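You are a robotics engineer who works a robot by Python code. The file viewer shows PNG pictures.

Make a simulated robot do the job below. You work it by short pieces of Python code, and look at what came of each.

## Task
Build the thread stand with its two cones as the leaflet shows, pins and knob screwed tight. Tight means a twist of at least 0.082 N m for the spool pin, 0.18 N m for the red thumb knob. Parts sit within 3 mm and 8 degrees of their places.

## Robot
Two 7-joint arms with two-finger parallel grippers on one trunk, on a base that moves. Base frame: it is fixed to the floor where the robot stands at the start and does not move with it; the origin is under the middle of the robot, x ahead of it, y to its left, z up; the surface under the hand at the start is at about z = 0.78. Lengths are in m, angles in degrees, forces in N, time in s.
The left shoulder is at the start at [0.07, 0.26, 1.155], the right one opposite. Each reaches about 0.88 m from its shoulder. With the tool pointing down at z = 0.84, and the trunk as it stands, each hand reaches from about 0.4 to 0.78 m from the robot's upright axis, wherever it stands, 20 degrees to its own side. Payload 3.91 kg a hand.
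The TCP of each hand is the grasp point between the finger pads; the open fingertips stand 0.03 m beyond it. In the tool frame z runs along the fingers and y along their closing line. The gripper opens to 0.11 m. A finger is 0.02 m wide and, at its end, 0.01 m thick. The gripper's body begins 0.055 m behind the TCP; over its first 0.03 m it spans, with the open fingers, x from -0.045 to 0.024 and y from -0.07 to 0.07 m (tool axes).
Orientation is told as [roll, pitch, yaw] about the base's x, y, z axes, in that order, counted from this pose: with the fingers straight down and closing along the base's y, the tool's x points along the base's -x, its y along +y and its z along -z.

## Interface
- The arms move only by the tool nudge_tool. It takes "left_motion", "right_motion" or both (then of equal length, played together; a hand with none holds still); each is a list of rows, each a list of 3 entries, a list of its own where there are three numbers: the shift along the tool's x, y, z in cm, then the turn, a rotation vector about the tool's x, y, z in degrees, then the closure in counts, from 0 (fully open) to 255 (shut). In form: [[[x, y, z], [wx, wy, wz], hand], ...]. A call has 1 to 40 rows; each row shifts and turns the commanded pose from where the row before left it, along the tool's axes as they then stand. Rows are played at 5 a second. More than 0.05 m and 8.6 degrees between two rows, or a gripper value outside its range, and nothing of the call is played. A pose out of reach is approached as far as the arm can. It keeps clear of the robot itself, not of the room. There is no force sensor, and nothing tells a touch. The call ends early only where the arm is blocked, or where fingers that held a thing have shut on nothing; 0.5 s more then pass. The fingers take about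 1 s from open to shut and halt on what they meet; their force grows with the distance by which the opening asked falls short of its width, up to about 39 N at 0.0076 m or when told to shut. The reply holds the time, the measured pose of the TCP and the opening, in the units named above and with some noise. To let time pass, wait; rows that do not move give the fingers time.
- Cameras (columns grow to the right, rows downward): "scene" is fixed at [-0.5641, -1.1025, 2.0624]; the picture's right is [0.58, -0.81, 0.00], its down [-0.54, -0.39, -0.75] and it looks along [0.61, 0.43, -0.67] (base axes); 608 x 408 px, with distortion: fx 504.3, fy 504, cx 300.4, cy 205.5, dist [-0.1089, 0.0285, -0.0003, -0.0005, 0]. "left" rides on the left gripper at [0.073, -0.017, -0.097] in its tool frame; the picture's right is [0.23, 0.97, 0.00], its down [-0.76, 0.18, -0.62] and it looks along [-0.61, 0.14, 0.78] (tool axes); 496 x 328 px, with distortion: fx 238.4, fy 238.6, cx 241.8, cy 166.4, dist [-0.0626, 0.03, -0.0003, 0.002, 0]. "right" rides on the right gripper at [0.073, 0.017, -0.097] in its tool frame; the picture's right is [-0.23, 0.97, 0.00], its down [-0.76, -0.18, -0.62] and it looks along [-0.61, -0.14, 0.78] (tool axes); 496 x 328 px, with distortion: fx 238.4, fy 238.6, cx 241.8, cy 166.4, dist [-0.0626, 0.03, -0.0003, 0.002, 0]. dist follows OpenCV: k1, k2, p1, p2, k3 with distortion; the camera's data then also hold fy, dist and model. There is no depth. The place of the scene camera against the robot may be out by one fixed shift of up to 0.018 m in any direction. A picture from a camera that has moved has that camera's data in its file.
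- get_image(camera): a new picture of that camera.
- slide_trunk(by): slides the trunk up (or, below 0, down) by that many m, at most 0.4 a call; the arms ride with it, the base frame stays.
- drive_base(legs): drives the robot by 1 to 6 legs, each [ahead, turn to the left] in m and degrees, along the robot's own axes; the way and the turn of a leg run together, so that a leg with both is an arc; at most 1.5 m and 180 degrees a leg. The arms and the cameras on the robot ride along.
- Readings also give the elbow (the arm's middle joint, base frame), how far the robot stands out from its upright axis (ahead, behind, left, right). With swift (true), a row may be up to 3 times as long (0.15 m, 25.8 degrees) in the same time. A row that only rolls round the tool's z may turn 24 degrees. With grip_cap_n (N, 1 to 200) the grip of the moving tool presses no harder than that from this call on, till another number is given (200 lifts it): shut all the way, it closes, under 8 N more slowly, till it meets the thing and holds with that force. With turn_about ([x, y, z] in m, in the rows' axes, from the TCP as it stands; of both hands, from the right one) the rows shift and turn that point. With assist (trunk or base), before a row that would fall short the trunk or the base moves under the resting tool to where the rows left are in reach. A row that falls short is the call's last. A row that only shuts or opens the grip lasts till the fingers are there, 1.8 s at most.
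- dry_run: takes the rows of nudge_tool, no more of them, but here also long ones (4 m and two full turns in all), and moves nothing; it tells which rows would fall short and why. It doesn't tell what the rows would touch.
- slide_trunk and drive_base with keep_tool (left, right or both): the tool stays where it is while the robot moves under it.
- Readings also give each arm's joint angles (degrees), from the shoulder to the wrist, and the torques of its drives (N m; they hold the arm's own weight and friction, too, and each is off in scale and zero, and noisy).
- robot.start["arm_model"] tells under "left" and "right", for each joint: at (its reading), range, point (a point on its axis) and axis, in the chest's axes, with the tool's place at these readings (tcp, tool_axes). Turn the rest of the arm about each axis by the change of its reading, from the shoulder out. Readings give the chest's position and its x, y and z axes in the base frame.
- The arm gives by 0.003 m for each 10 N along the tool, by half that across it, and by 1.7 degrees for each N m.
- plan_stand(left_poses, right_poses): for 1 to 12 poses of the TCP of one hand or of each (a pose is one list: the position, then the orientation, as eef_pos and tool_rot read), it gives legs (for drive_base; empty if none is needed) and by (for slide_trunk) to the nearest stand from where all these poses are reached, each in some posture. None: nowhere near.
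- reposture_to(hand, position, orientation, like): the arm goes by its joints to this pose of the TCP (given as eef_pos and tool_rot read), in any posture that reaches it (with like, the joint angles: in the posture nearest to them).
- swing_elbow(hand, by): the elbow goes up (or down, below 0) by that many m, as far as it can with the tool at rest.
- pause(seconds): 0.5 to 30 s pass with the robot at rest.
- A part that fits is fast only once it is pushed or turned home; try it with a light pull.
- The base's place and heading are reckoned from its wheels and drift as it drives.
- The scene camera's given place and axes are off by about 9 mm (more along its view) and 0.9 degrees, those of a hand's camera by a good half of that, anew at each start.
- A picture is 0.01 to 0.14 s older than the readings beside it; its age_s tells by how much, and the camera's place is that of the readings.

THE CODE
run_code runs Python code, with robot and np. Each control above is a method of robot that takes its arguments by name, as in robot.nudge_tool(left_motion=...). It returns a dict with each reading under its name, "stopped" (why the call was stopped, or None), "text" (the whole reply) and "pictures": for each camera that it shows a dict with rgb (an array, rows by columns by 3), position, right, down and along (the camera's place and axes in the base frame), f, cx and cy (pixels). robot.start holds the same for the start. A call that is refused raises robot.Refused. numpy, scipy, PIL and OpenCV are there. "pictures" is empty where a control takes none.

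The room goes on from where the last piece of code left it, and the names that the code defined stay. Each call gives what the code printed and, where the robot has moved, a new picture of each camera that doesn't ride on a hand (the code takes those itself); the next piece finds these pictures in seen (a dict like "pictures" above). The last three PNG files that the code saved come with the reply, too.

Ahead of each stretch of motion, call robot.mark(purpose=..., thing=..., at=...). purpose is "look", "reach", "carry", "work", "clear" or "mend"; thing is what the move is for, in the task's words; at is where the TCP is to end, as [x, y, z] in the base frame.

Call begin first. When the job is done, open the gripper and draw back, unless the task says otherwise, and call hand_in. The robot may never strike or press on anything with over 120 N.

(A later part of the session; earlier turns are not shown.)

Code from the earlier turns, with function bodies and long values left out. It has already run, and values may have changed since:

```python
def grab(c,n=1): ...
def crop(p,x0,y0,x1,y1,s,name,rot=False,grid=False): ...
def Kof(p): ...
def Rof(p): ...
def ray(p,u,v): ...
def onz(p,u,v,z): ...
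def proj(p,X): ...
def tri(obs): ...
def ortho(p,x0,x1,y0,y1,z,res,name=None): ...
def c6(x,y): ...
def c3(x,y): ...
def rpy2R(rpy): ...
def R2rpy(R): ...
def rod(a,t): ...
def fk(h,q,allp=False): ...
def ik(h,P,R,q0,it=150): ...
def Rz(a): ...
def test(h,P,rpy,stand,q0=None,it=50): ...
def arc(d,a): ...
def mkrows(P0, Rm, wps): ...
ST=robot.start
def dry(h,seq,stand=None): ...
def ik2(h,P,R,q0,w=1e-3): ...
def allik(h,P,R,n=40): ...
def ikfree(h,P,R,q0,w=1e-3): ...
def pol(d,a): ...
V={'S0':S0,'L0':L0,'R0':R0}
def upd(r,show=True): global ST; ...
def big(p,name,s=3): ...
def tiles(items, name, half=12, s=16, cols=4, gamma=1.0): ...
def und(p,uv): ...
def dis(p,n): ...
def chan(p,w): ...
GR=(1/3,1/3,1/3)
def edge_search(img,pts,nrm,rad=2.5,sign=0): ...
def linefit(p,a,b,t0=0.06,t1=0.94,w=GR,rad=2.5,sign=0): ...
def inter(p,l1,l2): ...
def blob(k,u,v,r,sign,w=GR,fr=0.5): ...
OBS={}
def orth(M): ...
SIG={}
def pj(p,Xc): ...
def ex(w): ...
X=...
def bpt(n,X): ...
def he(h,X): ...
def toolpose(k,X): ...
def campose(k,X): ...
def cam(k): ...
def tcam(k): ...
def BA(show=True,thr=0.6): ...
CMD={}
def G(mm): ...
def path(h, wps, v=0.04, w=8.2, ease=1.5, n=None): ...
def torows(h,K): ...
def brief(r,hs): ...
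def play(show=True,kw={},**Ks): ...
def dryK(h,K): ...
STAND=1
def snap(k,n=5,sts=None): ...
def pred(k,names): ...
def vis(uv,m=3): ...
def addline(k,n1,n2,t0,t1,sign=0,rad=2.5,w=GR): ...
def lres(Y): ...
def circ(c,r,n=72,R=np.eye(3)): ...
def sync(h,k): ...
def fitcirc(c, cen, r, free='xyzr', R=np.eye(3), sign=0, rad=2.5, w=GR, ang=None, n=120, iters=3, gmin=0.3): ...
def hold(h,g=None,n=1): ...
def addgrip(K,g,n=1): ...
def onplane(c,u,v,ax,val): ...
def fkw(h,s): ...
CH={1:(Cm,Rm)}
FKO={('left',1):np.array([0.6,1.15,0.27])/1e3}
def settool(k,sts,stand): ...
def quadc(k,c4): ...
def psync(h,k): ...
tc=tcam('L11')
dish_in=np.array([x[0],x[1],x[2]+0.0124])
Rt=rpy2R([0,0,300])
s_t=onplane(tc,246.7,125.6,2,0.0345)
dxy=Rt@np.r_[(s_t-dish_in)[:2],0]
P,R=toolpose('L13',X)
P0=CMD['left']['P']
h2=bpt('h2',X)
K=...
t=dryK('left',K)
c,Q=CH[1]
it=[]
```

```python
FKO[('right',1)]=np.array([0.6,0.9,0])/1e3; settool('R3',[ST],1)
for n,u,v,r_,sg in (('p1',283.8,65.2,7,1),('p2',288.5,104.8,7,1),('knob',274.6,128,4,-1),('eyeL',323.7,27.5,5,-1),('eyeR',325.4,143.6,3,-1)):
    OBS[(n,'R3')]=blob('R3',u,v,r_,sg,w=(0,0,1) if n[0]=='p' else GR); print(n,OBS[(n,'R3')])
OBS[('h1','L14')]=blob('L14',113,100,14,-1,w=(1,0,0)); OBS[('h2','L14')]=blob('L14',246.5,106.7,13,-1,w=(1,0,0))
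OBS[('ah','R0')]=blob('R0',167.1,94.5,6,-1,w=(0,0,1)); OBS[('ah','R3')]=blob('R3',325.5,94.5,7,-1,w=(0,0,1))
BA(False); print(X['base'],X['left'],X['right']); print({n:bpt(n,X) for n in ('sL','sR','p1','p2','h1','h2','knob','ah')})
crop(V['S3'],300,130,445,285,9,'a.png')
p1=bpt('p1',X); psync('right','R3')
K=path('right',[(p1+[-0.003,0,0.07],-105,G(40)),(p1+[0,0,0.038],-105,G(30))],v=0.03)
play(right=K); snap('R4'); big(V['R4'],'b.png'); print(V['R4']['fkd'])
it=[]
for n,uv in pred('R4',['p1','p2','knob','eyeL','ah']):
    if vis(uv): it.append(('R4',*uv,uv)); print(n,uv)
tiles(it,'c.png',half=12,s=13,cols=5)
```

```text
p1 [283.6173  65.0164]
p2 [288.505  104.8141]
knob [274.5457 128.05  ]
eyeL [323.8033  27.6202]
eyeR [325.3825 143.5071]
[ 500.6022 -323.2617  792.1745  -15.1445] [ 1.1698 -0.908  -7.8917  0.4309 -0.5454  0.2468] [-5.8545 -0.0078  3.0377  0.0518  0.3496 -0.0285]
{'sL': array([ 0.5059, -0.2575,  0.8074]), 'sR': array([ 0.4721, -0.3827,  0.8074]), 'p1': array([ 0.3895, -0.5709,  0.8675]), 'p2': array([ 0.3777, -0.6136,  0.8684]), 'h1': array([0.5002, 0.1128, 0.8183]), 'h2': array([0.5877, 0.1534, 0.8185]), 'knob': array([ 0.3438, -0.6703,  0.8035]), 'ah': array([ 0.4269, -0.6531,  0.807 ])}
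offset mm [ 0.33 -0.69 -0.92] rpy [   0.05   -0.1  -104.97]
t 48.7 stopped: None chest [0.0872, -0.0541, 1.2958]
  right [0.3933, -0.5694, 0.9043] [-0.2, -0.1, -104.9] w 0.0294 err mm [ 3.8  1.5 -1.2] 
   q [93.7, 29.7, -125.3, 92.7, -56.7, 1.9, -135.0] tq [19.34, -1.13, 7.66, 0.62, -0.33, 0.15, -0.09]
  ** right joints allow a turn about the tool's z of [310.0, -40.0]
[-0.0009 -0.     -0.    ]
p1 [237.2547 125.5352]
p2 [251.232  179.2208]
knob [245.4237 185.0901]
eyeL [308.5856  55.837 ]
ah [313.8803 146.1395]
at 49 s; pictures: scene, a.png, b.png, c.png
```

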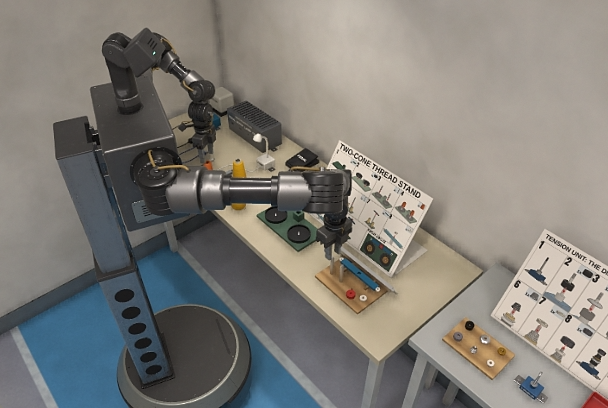

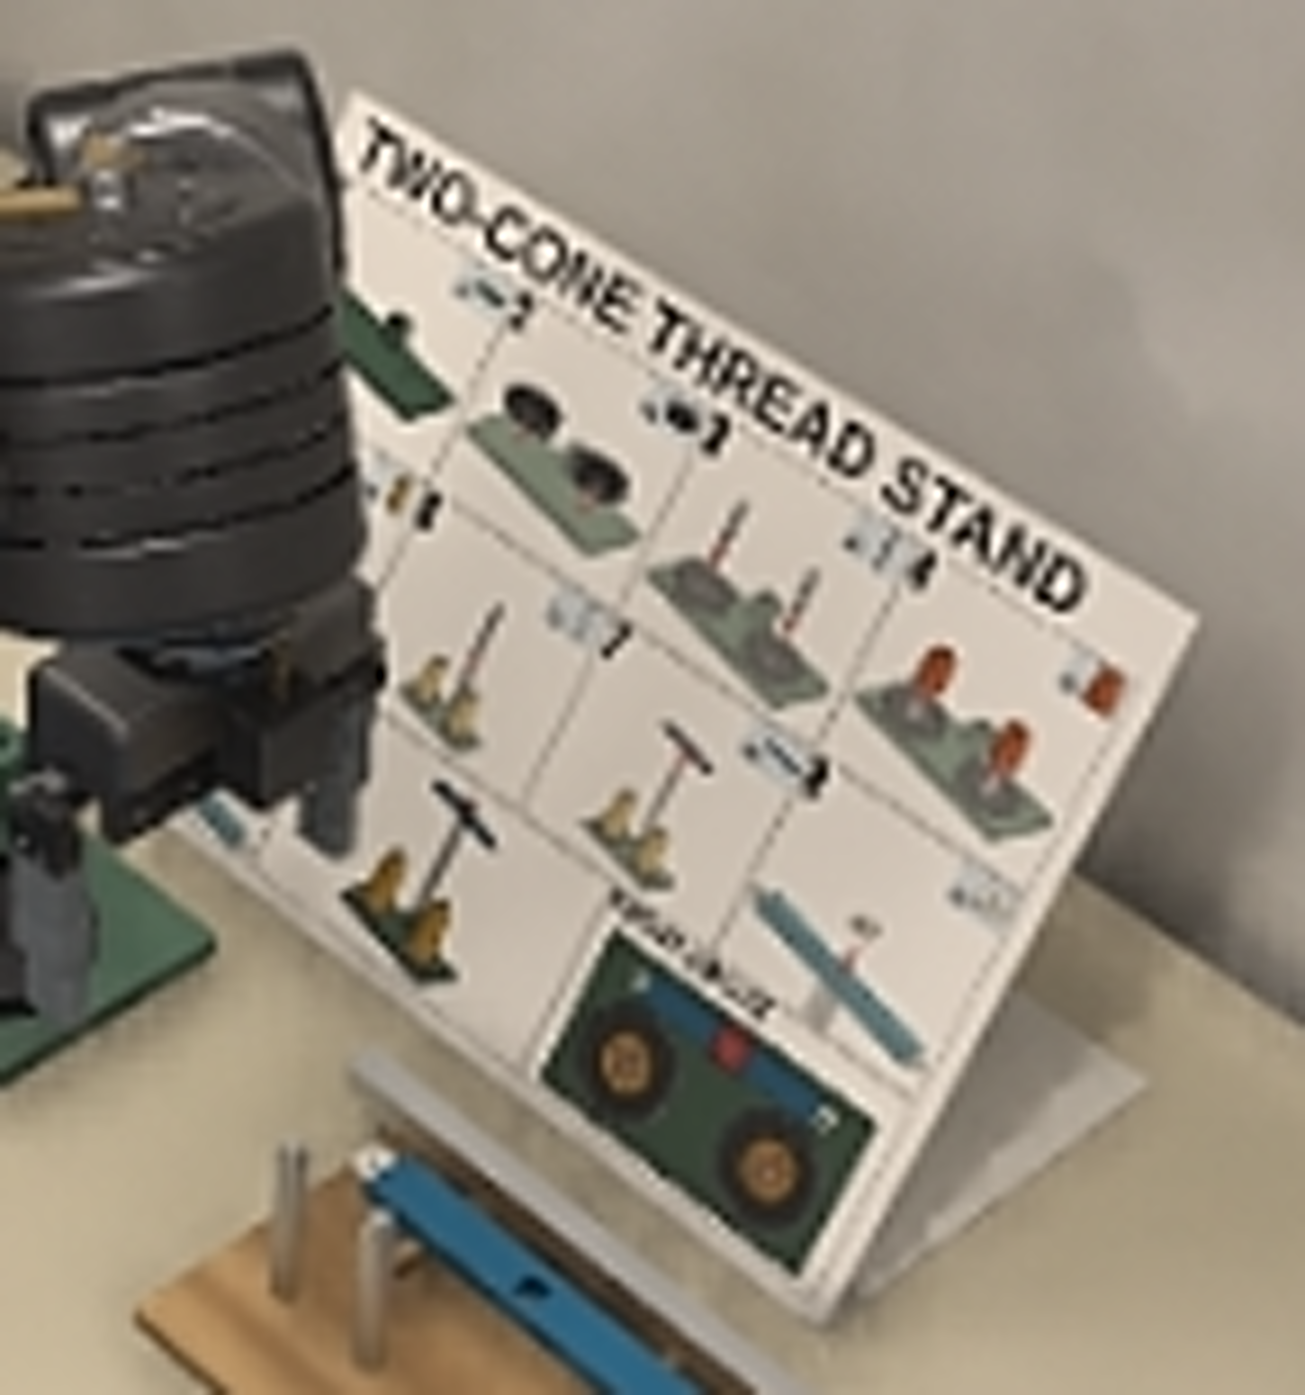

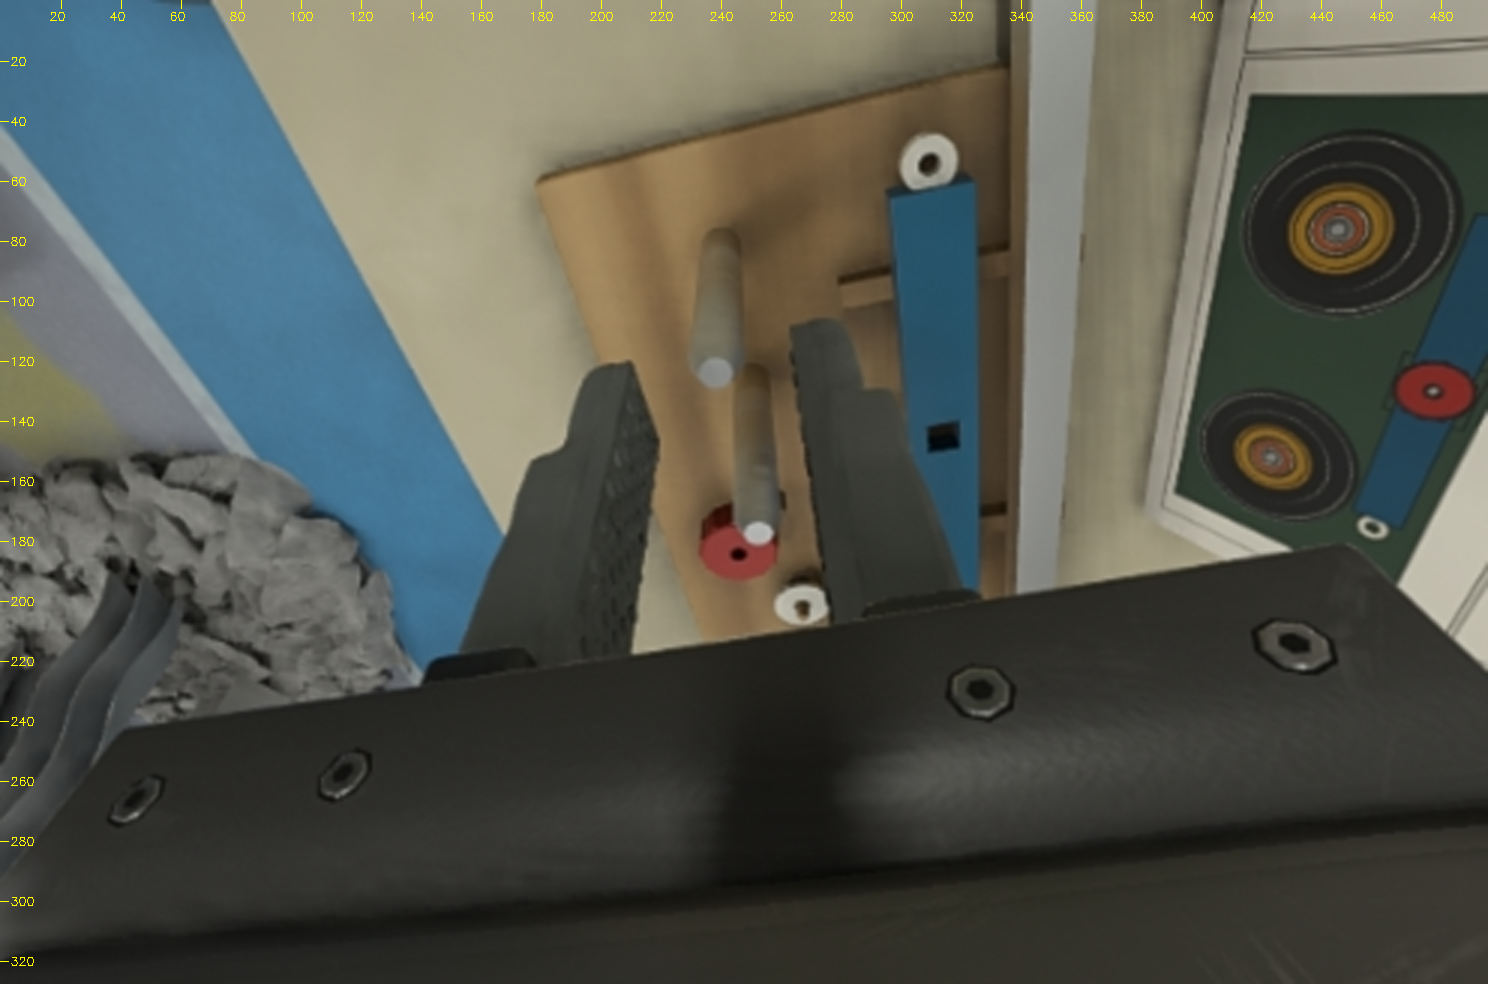

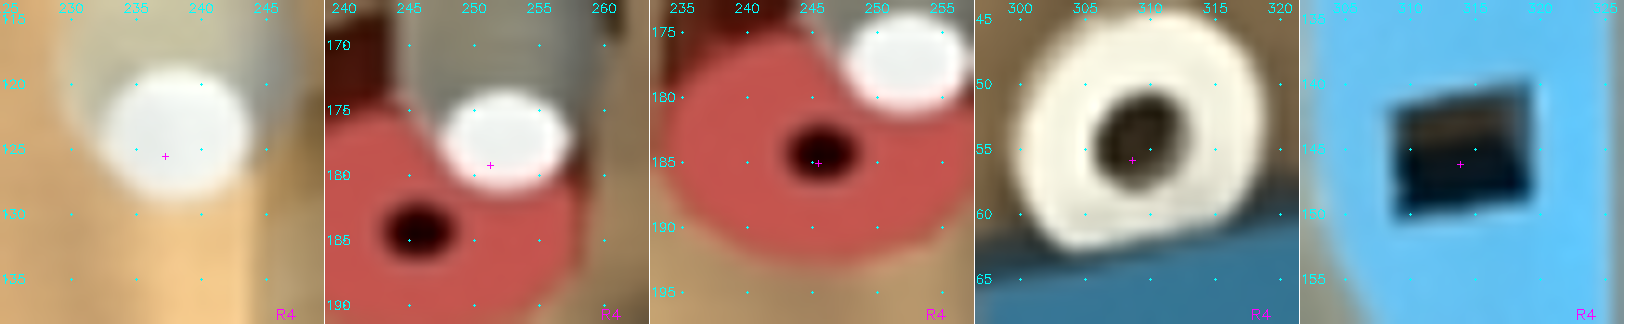

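```python
def wait(s=0.5,hs=None):
    r=upd(robot.pause(seconds=s),False)
    if hs: brief(r,hs)
    return r
s0=ST; s1=wait(0.5,['right']); snap('R5')
for k in ('R4','R5'):
  for n,u,v,r_,sg in (('p1',238,123.8,9,1),('p2',252.3,177.2,8,1),('knob',245.8,184.3,5,-1),('eyeL',309.2,54.3,6,-1),('ah',314,145,8,-1)):
    OBS[(n,k)]=blob(k,u,v,r_,sg,w=(0,0,1) if n[0] in 'pa' else GR); print(k,n,OBS[(n,k)])
  print(V[k]['Ps'])
```

```text
t 49.2 stopped: None chest [0.0871, -0.0541, 1.2958]
  right [0.3932, -0.5695, 0.9045] [-0.2, -0.1, -105.0] w 0.0294 err mm [ 3.7  1.4 -1. ] 
   q [93.7, 29.7, -125.3, 92.7, -56.7, 1.9, -134.9] tq [19.19, -1.4, 7.47, 0.2, -0.25, 0.24, -0.12]
R4 p1 [238.0911 123.7062]
R4 p2 [252.2918 177.213 ]
R4 knob [245.7449 184.2969]
R4 eyeL [309.2384  54.34  ]
R4 ah [313.9878 145.2254]
[[ 0.392  -0.57    0.9055]
 [ 0.3933 -0.5694  0.9043]
 [ 0.3911 -0.5706  0.9049]]
R5 p1 [238.1816 123.4382]
R5 p2 [252.3885 176.9352]
R5 knob [245.8089 184.1699]
R5 eyeL [309.2238  54.0537]
R5 ah [313.9768 145.0353]
[[ 0.3918 -0.5701  0.9057]
 [ 0.3932 -0.5695  0.9045]
 [ 0.3911 -0.5706  0.9049]]
at 49 s; pictures: scene
```

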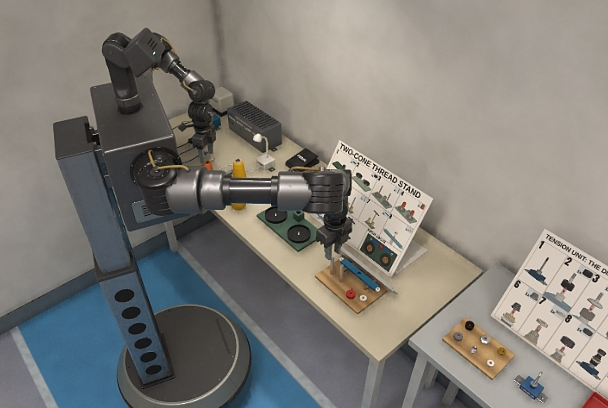

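```python
for n in ('p1','p2','knob','eyeL','ah'): del OBS[(n,'R4')]
BA(False); print(X['right'],X['v_R5']); print({n:bpt(n,X) for n in ('p1','p2','knob','ah')})
psync('right','R5'); p1=bpt('p1',X); print(p1-CMD['right']['P'])
K=path('right',[(p1+[0,0,0.028],[0.1,0.05,-105],None),(p1+[0,0,-0.003],None,G(22))],v=0.012,ease=2)
play(right=K); snap('R6'); tc=tcam('R6')
uv=dict(pred('R6',['p1','eyeL','ah','p2'])); print(uv)
for n,r_,sg in (('p1',11,1),('eyeL',7,-1),('ah',9,-1)):
    OBS[(n,'R6')]=blob('R6',*uv[n],r_,sg,w=(0,0,1) if n[0] in 'pa' else GR); print(n,OBS[(n,'R6')])
BA(False); P,R=toolpose('R6',X); print(X['right'],X['v_R6'],bpt('p1',X),'in tool',R.T@(bpt('p1',X)-P))
big(V['R6'],'a.png')
```

```text
[-5.8947 -0.0309  3.0802  0.0482  0.3535 -0.0342] [-0.3483 -0.3281  0.2922 -0.0152 -0.001   0.0046]
{'p1': array([ 0.3899, -0.5709,  0.8668]), 'p2': array([ 0.3781, -0.6141,  0.8667]), 'knob': array([ 0.3439, -0.6703,  0.8031]), 'ah': array([ 0.427 , -0.6526,  0.8071])}
offset mm [ 2.17  0.48 -0.19] rpy [  -0.23   -0.08 -105.01]
[-0.0018 -0.0004 -0.0386]
t 50.9 stopped: None chest [0.087, -0.0542, 1.2958]
  right [0.3876, -0.5719, 0.8633] [0.0, 0.0, -105.0] w 0.0221 err mm [-2.3 -1.  -0.5] 
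   q [88.8, 29.2, -126.2, 89.1, -53.1, -0.5, -137.3] tq [18.77, -1.82, 7.69, 0.54, -0.31, 0.22, -0.09]
  ** right joints allow a turn about the tool's z of [320.0, -40.0]
{'p1': array([243.5245, 159.045 ]), 'eyeL': array([329.9906,  64.7876]), 'ah': array([330.5087, 169.8572]), 'p2': array([260.1918, 219.2212])}
p1 [243.4644 159.8025]
eyeL [329.29    65.6504]
ah [329.9734 170.0094]
[-5.8545 -0.0293  3.0388  0.0465  0.3481 -0.0342] [ 0.2308  0.2708  0.1139 -0.0088 -0.0191  0.0032] [ 0.3899 -0.5709  0.8668] in tool [ 0.0015  0.0023 -0.0033]
at 51 s; pictures: scene, a.png
```

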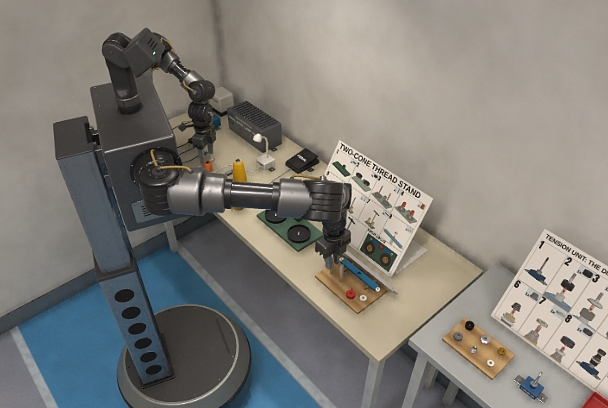

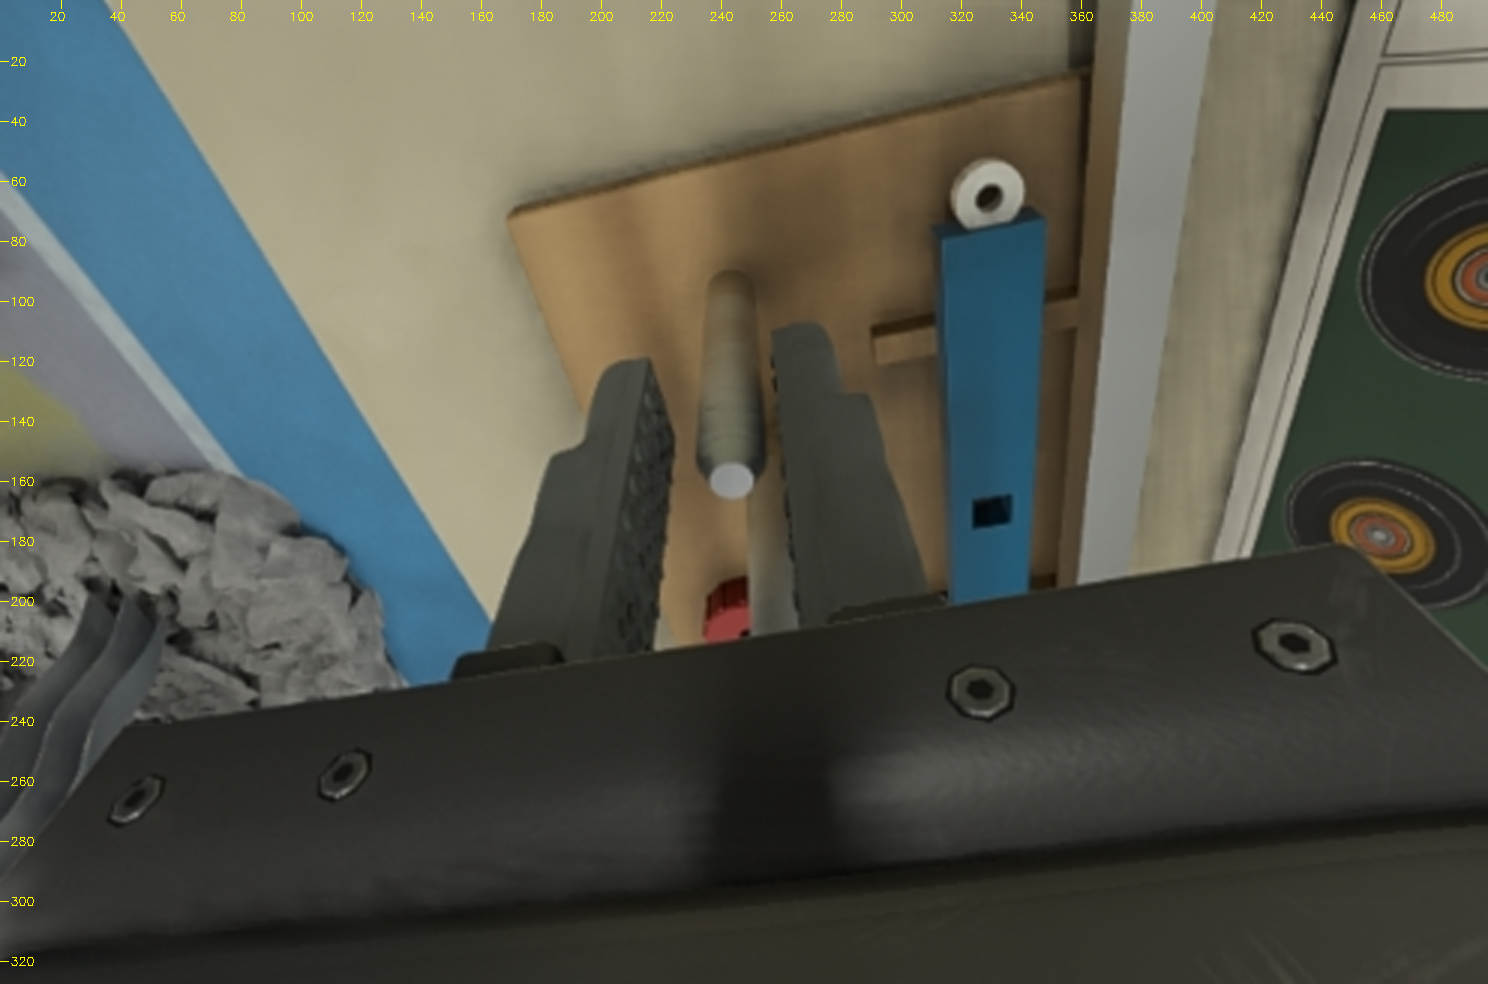

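```python
def trel(h,d,n=2,g=None):
    c=CMD[h]; return np.array([np.r_[c['P']+c['R']@np.array(d)*min(1,(i+1)/n),c['o'],c['g'] if g is None else g] for i in range(n)])
play(right=trel('right',[0.0015,0.0023,0],1)); snap('R7')
c=blob('R7',239.5,162.5,11,1,w=(0,0,1)); pin_t=onplane(tcam('R7'),*c,2,-0.0033); print(c,pin_t,V['R7']['Ps'].mean(0)-V['R6']['Ps'].mean(0))
if np.abs(pin_t[:2]).max()<0.0009:
    play(right=hold('right',255),kw=dict(grip_cap_n=20)); snap('R8')
    c=blob('R8',239.5,162.5,11,1,w=(0,0,1)); print(c,onplane(tcam('R8'),*c,2,-0.0033))
    tiles([('R7',240,130),('R8',240,130)],'a.png',half=50,s=8,cols=2,gamma=0.8)
```

```text
t 51.6 stopped: None chest [0.0872, -0.054, 1.2958]
  right [0.3896, -0.5697, 0.8639] [0.0, 0.0, -105.0] w 0.0221 err mm [-2.9  0.3  0.1] 
   q [88.7, 28.8, -126.1, 88.8, -53.2, -0.4, -137.1] tq [18.54, -1.35, 7.32, 0.67, -0.27, 0.2, -0.12]
  ** right joints allow a turn about the tool's z of [320.0, -40.0]
[240.218  164.0479] [-0.0006  0.0003 -0.0033] [0.0025 0.0021 0.0001]
t 52.8 stopped: None chest [0.087, -0.0541, 1.2958]
  right [0.39, -0.5698, 0.8637] [0.0, 0.0, -105.0] w 0.011 err mm [-2.5  0.2 -0.1] 
   q [88.7, 28.7, -126.1, 88.6, -53.2, -0.3, -137.2] tq [18.9, -1.75, 7.19, 0.45, -0.28, 0.24, -0.08]
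  ** right joints allow a turn about the tool's z of [320.0, -40.0]
[239.6125 164.5996] [-0.0009 -0.0001 -0.0033]
at 53 s; pictures: scene, a.png
```

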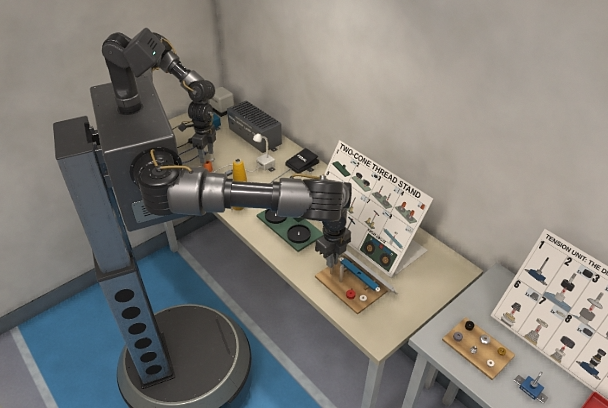

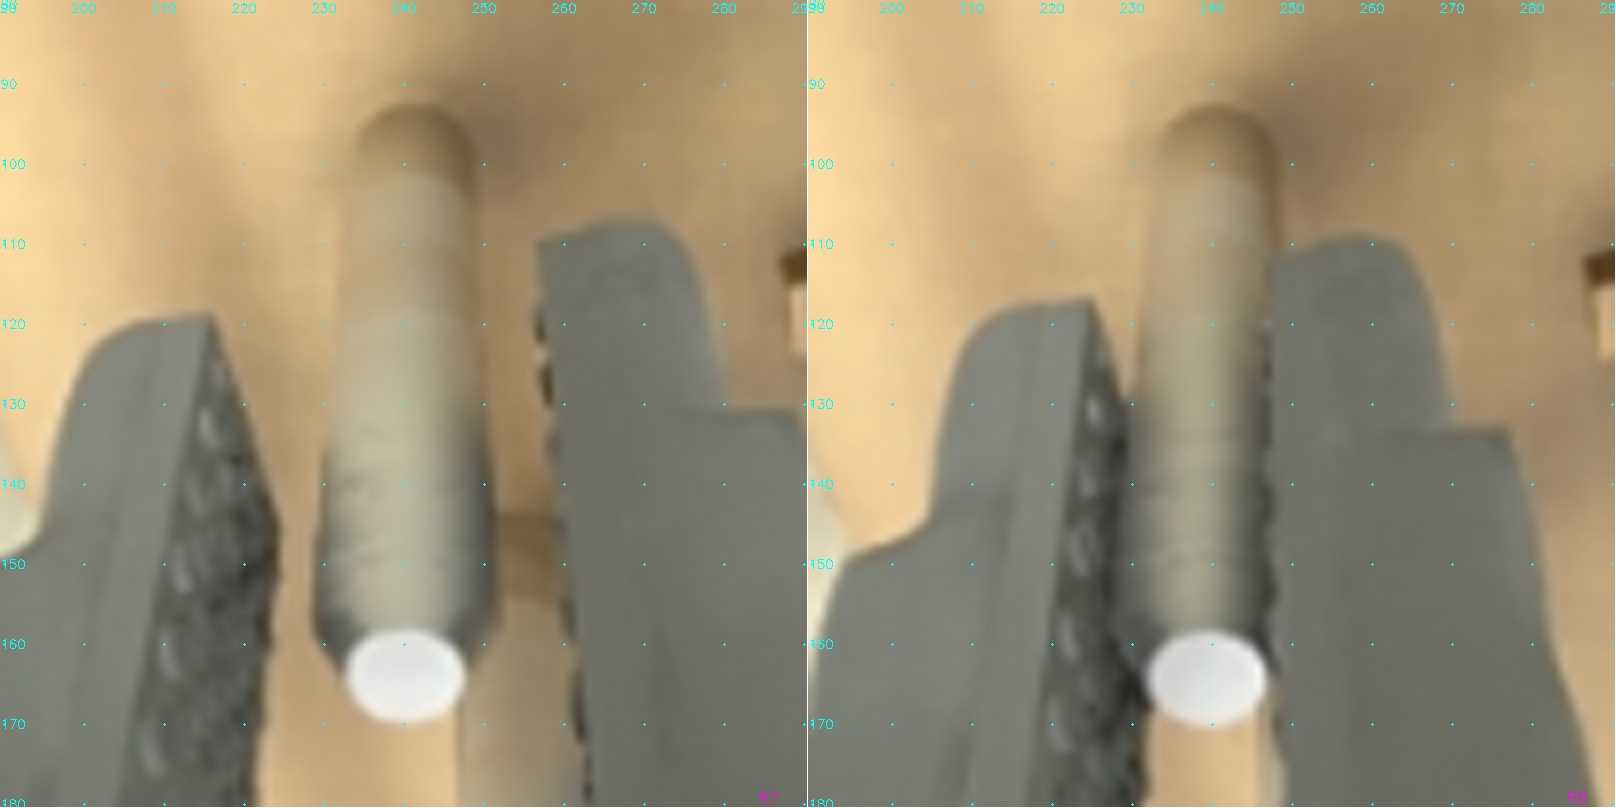

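```python
tc=tcam('R8')
def bottom_from_edge(tc,u,v,xc,r):
    o,d=ray(tc,u,v); dirc=(o[:2]-[xc,0]); dirc/=np.linalg.norm(dirc)
    E=onplane(tc,u,v,0,xc+r*dirc[0]); return E-np.r_[r*dirc,0]
pin_b=bottom_from_edge(tc,240.9,92.4,-0.0008,0.0055); print(pin_b, toolpose('R8',X)[0])
psync('right','R8'); P0=CMD['right']['P']; Rt=rpy2R([0,0,-49])
T=bpt('sL',X)-Rt@pin_b+[0,0,0.005]
o=lambda y:[0.1,0.05,y]
K=np.vstack([path('right',[(P0+[0,0,0.012],None,None)],v=0.006,n=2,ease=0)])
K=path('right',[(P0+[0,0,0.02],None,None),(P0+[0.01,0.03,0.047],-98,None),(T+[-0.012,-0.035,0.022],-56,None),(T,-49,None)],v=0.03,ease=3)
t=dryK('right',K); print(len(K),t); print(K[:5])
if t.startswith('every'):
    robot.mark(purpose='carry',thing='spool pin onto the left stud',at=list(T-[0,0,0.008]))
    play(right=K); snap('R9'); P,R=toolpose('R9',X); print((V['R9']['Ps']-T)*1e3)
    c9=cam('R9'); sL=bpt('sL',X)
    mk=np.vstack([proj(c9,circ(sL-[0,0,0.003],0.0415)),proj(c9,circ(sL-[0,0,0.012],0.003,16)),proj(tc,circ(pin_b,0.0055,24))])
    tiles([('R9',242,100,mk)],'a.png',half=72,s=8,cols=1,gamma=0.6); tiles([('R9',241,94,mk),('R9',241,94)],'b.png',half=14,s=20,cols=2,gamma=0.6)
```

```text
[-0.0008  0.      0.0752] [ 0.3903 -0.5705  0.8638]
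offset mm [-2.26 -0.47  0.06] rpy [   0.02    0.04 -105.02]
16 every row is in reach
[[   0.3903   -0.5705    0.8686    0.1       0.05   -105.      255.    ]
 [   0.3903   -0.5705    0.883     0.1       0.05   -105.      255.    ]
 [   0.3942   -0.5585    0.9024    0.0458    0.0229 -102.1051  255.    ]
 [   0.4027   -0.5333    0.9108    0.        0.      -96.5412  255.    ]
 [   0.4125   -0.5063    0.9108    0.        0.      -91.4135  255.    ]]
t 56.5 stopped: None chest [0.0872, -0.0538, 1.2958]
  right [0.5061, -0.2554, 0.8883] [-0.1, 0.2, -48.9] w 0.011 err mm [0.7 1.5 0.8] 
   q [89.5, -13.7, -122.5, 79.8, -57.9, 5.2, -158.4] tq [18.0, -1.61, 6.94, 0.26, -0.24, 0.15, -0.05]
  ** right joints allow a turn about the tool's z of [340.0, -30.0]
[[1.3158 1.7777 0.295 ]
 [0.6855 1.5403 0.7868]
 [0.5998 1.1171 0.9041]]
at 57 s; pictures: scene, a.png, b.png
```

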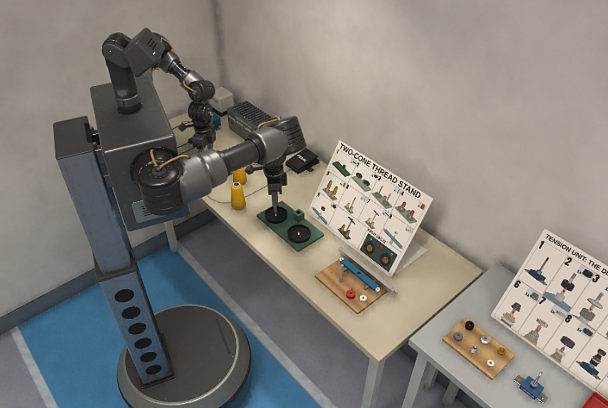

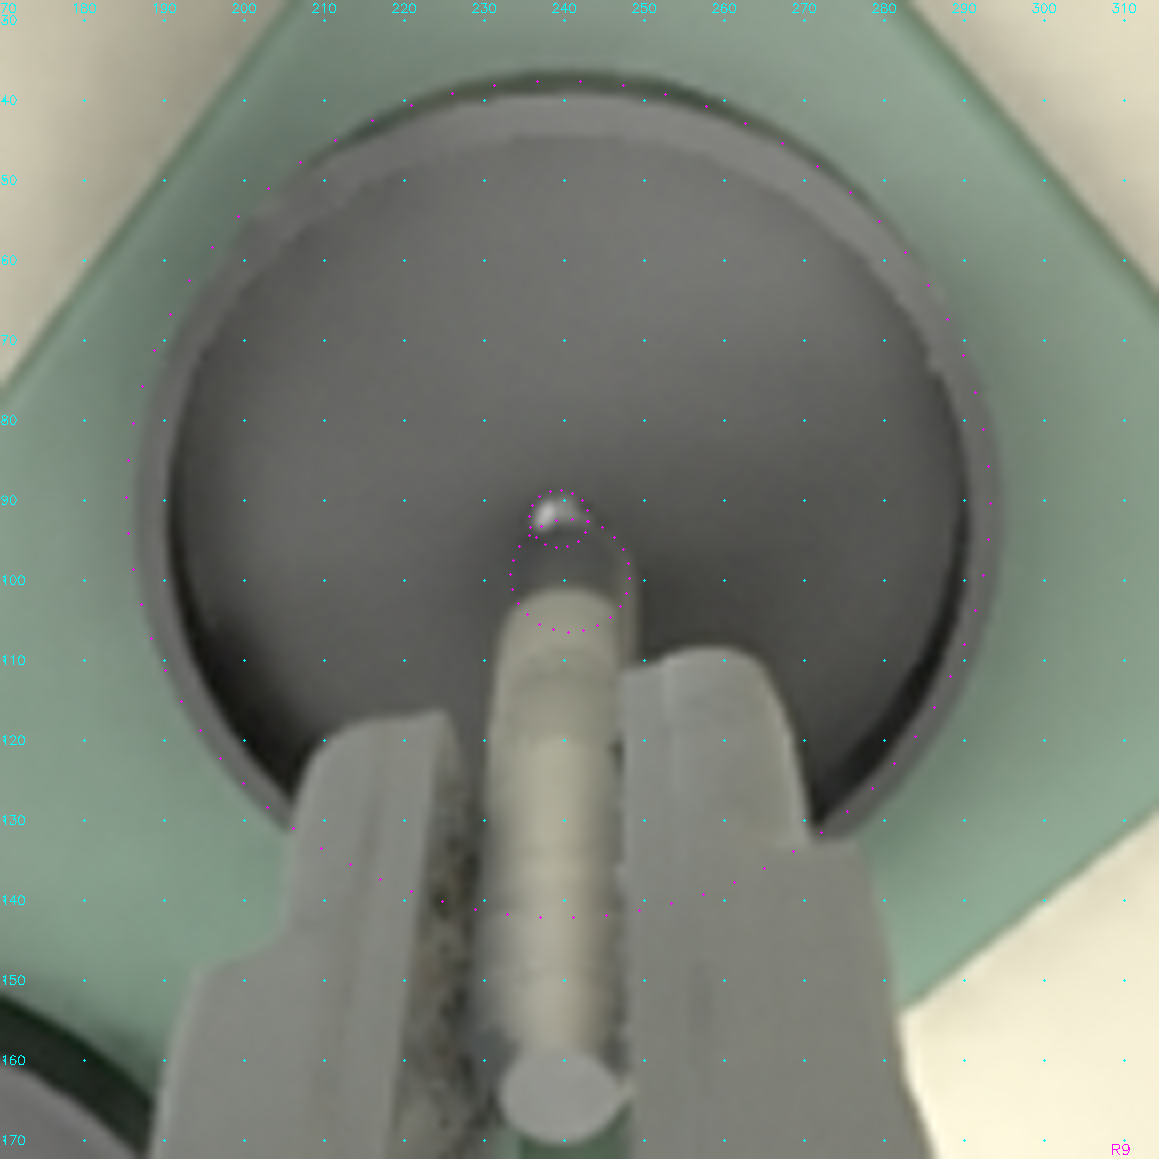

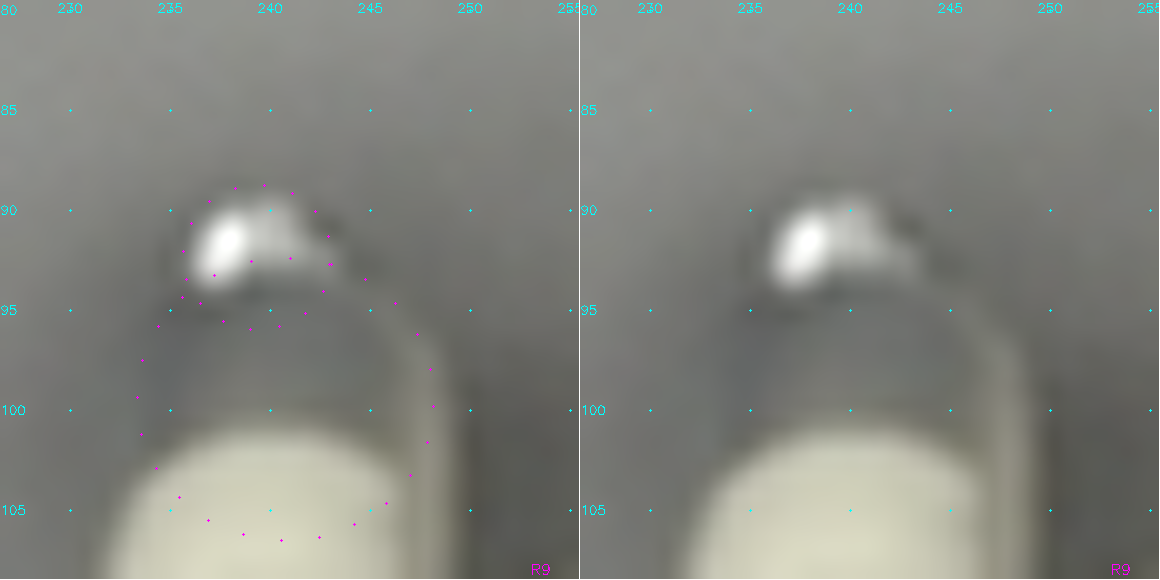

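```python
def stud_in_tool(k,name,ang=[(-100,100)]):
    P,R=toolpose(k,X); s=R.T@(bpt(name,X)-P); t=tcam(k)
    x,m,e=fitcirc(t,s+[0,0,0.003],0.0415,'xy',rad=2.5,ang=[(50,125),(-135,-75)],sign=1,w=(-0.3,1,0))
    x2,m2,e=fitcirc(t,x[:3],0.0384,'xy',rad=1.5,ang=[(-135,125)],sign=1,gmin=0.15)
    x3,m3,e=fitcirc(t,x[:3],0.0384,'xyz',rad=1.5,ang=[(-135,125)],sign=1,gmin=0.15)
    print(k,'pred',s*1e3,'outer',x[:3]*1e3,round(m,2),'inner',x2[:3]*1e3,round(m2,2),'inner xyz',x3[:3]*1e3)
    return np.r_[x2[:2],s[2]]
s=stud_in_tool('R9','sL'); f=onplane(tc,239.7,92.8,2,s[2]+0.012); print('foot',f*1e3)
d=(s[:2]+f[:2])/2-pin_b[:2]; print(d)
play(right=trel('right',[d[0],d[1],s[2]-pin_b[2]-0.001],2)); snap('R10')
s=stud_in_tool('R10','sL')
mk=np.vstack([proj(tc,circ(s+[0,0,0.012],0.003,16)),proj(tc,circ(pin_b,0.0055,24))])
tiles([('R10',241,94,mk),('R10',241,94)],'b.png',half=14,s=20,cols=2,gamma=0.6)
```

```text
R9 pred [-1.6744 -1.4879 80.8085] outer [ 0.4788 -2.0056 83.8085] 0.42 inner [ 0.1032 -2.678  83.8085] 0.61 inner xyz [ 0.2071 -2.4641 82.7399]
foot [-2.1078 -1.2939 92.8085]
[-0.0002 -0.002 ]
t 57.6 stopped: None chest [0.0872, -0.054, 1.2958]
  right [0.5035, -0.2567, 0.8828] [-0.1, 0.3, -48.9] w 0.011 err mm [-0.5  1.7 -0.1] 
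   q [88.9, -13.4, -122.9, 80.0, -57.6, 4.7, -158.4] tq [18.37, -1.14, 7.7, -0.17, -0.29, 0.25, -0.08]
  ** right joints allow a turn about the tool's z of [340.0, -30.0]
R10 pred [-2.2849  2.3348 75.5622] outer [-3.8264  2.6528 78.5622] 0.34 inner [-2.8842  2.2564 78.5622] 0.44 inner xyz [-2.4813  2.3709 76.1765]
at 58 s; pictures: scene, b.png
```

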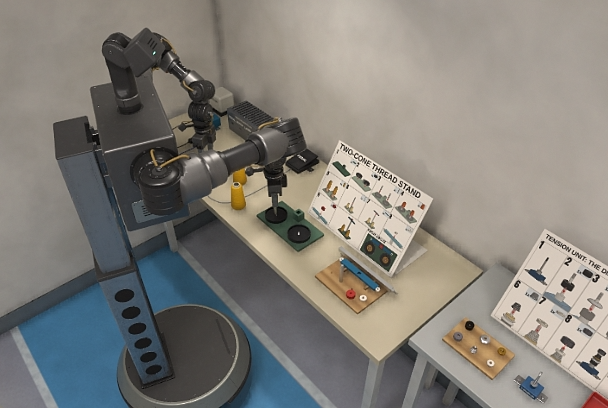

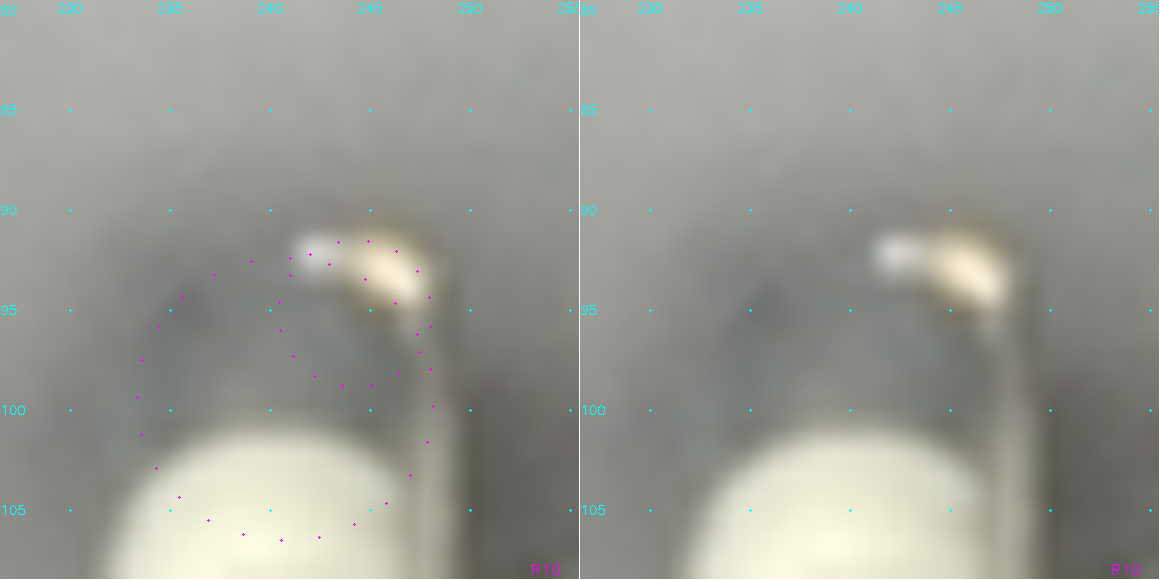

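```python
f=onplane(tc,244.6,94.7,2,s[2]+0.012); print('foot',f*1e3)
d=(f[:2]-pin_b[:2])*0.9
play(right=trel('right',[d[0],d[1],0],2)); snap('R11')
def spred(k,name):
    P,R=toolpose(k,X); return R.T@(bpt(name,X)-P)
s=spred('R11','sL'); print(s*1e3)
mk=np.vstack([proj(tc,circ(np.r_[pin_b[:2],s[2]+0.012],0.003,16)),proj(tc,circ(pin_b,0.0055,24))])
tiles([('R11',241,94,mk),('R11',241,94)],'b.png',half=14,s=20,cols=2,gamma=0.6)
tiles([('R11',242,100,np.vstack([proj(tc,circ(np.r_[pin_b[:2],s[2]+0.003],r_)) for r_ in (0.0384,0.0415)]))],'a.png',half=72,s=8,cols=1,gamma=0.6)
```

```text
foot [-2.5409  2.614  87.5622]
t 58.3 stopped: None chest [0.0872, -0.0539, 1.2958]
  right [0.5068, -0.2565, 0.8846] [-0.1, 0.3, -48.9] w 0.011 err mm [-0.   1.6  1.7] 
   q [88.9, -13.8, -123.0, 79.0, -57.6, 5.2, -158.9] tq [17.98, -1.81, 7.19, -0.45, -0.22, 0.36, -0.16]
  ** right joints allow a turn about the tool's z of [340.0, -30.0]
[-0.7112 -0.6164 76.5278]
at 58 s; pictures: scene, b.png, a.png
```

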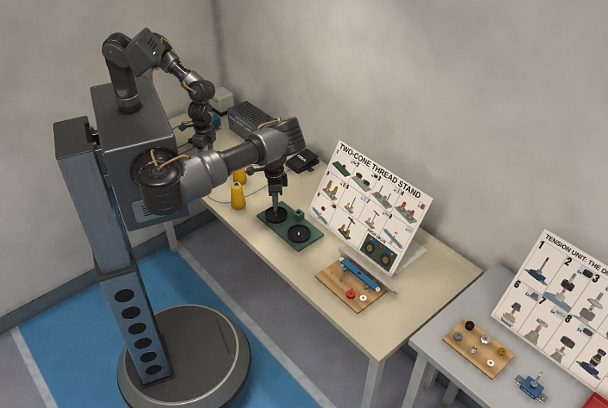

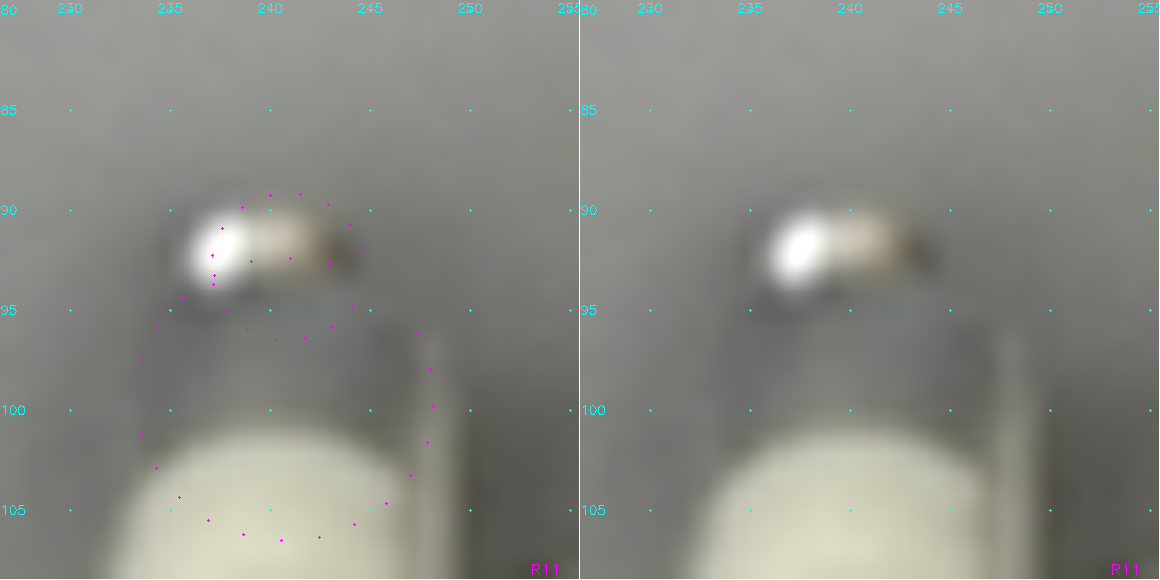

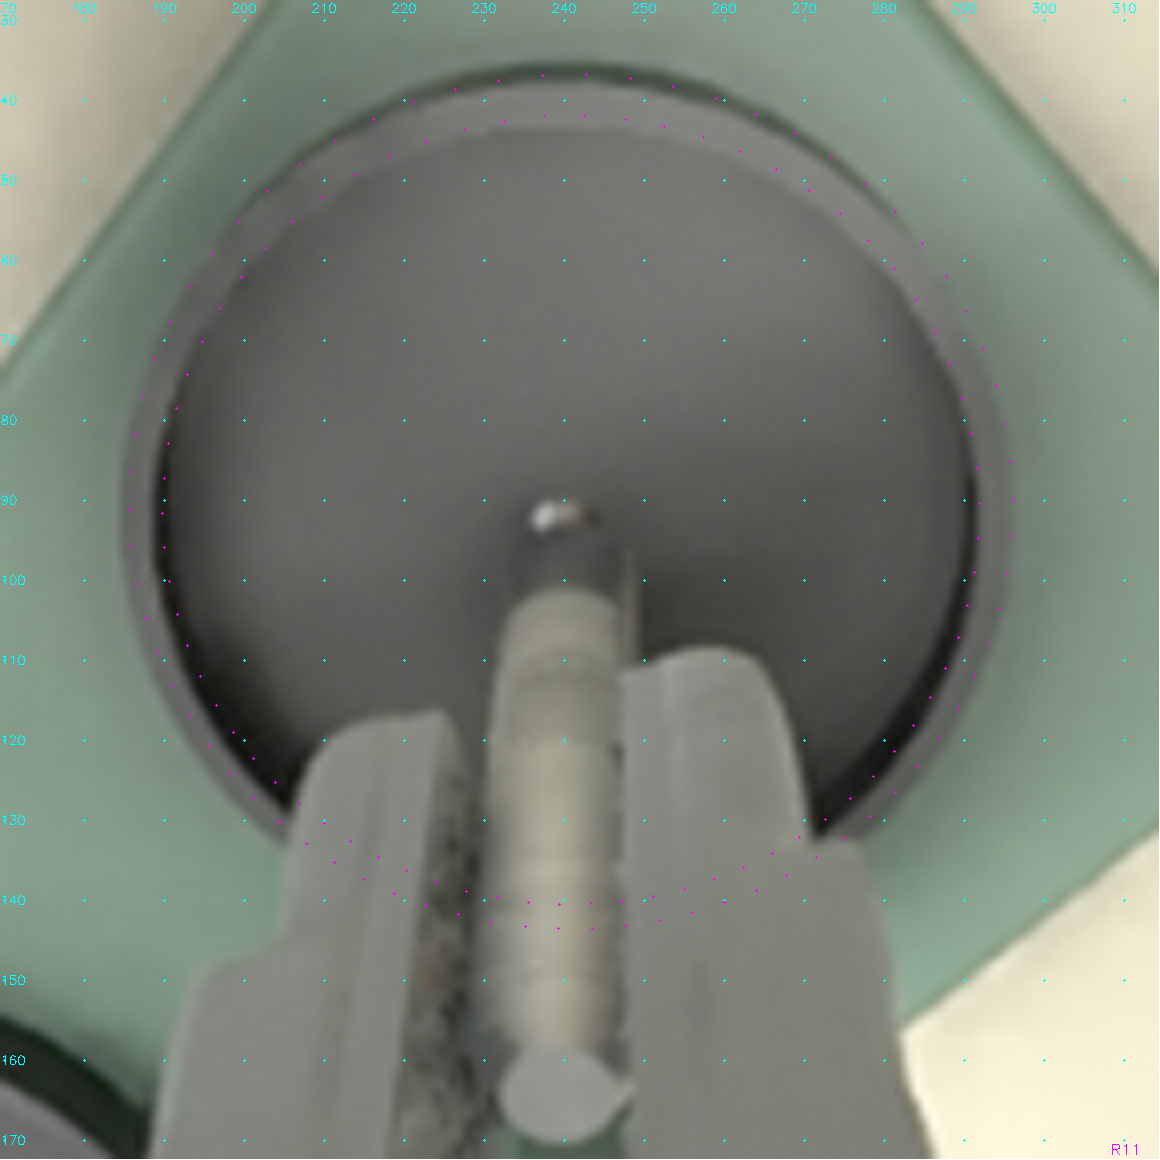

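```python
def pintop(k,u=239.5,v=164):
    img=chan(V[k],(0,0,1)); return blob(k,u,v,11,1,w=(-0.5,0,1.2))
def wrench(h,s,s0):
    p,r,pts,axs=fk(h,s[h+'_joint angles'],True); J=np.cross(axs,p-pts)
    dt=np.array(s[h+'_joint torques'])-s0[h+'_joint torques']
    return CH[STAND][1]@np.linalg.lstsq(J[:6],dt[:6],rcond=None)[0]
free=ST
play(right=trel('right',[0,-0.0003,0.006],4)); snap('R12')
s=spred('R12','sL'); print(s*1e3,'F',wrench('right',ST,free),pintop('R11'),pintop('R12'))
tiles([('R12',242,100,np.vstack([proj(tc,circ(np.r_[pin_b[:2],s[2]+0.003],r_)) for r_ in (0.0384,0.0415)]))],'a.png',half=72,s=8,cols=1,gamma=0.6)
```

```text
t 59.3 stopped: None chest [0.0867, -0.0539, 1.2957]
  right [0.5067, -0.2566, 0.8833] [0.1, -0.1, -48.9] w 0.011 err mm [0.1 1.7 6.4] 
   q [88.7, -13.7, -123.2, 78.9, -57.3, 4.8, -159.0] tq [14.72, -1.16, 4.99, 1.11, -0.27, 0.35, -0.06]
  ** right joints allow a turn about the tool's z of [340.0, -20.0]
[ 0.9313 -0.781  75.2262] F [-2.9054 -0.9377 -6.4863] [239.1525 162.1101] [239.2117 162.0556]
at 59 s; pictures: scene, a.png
```

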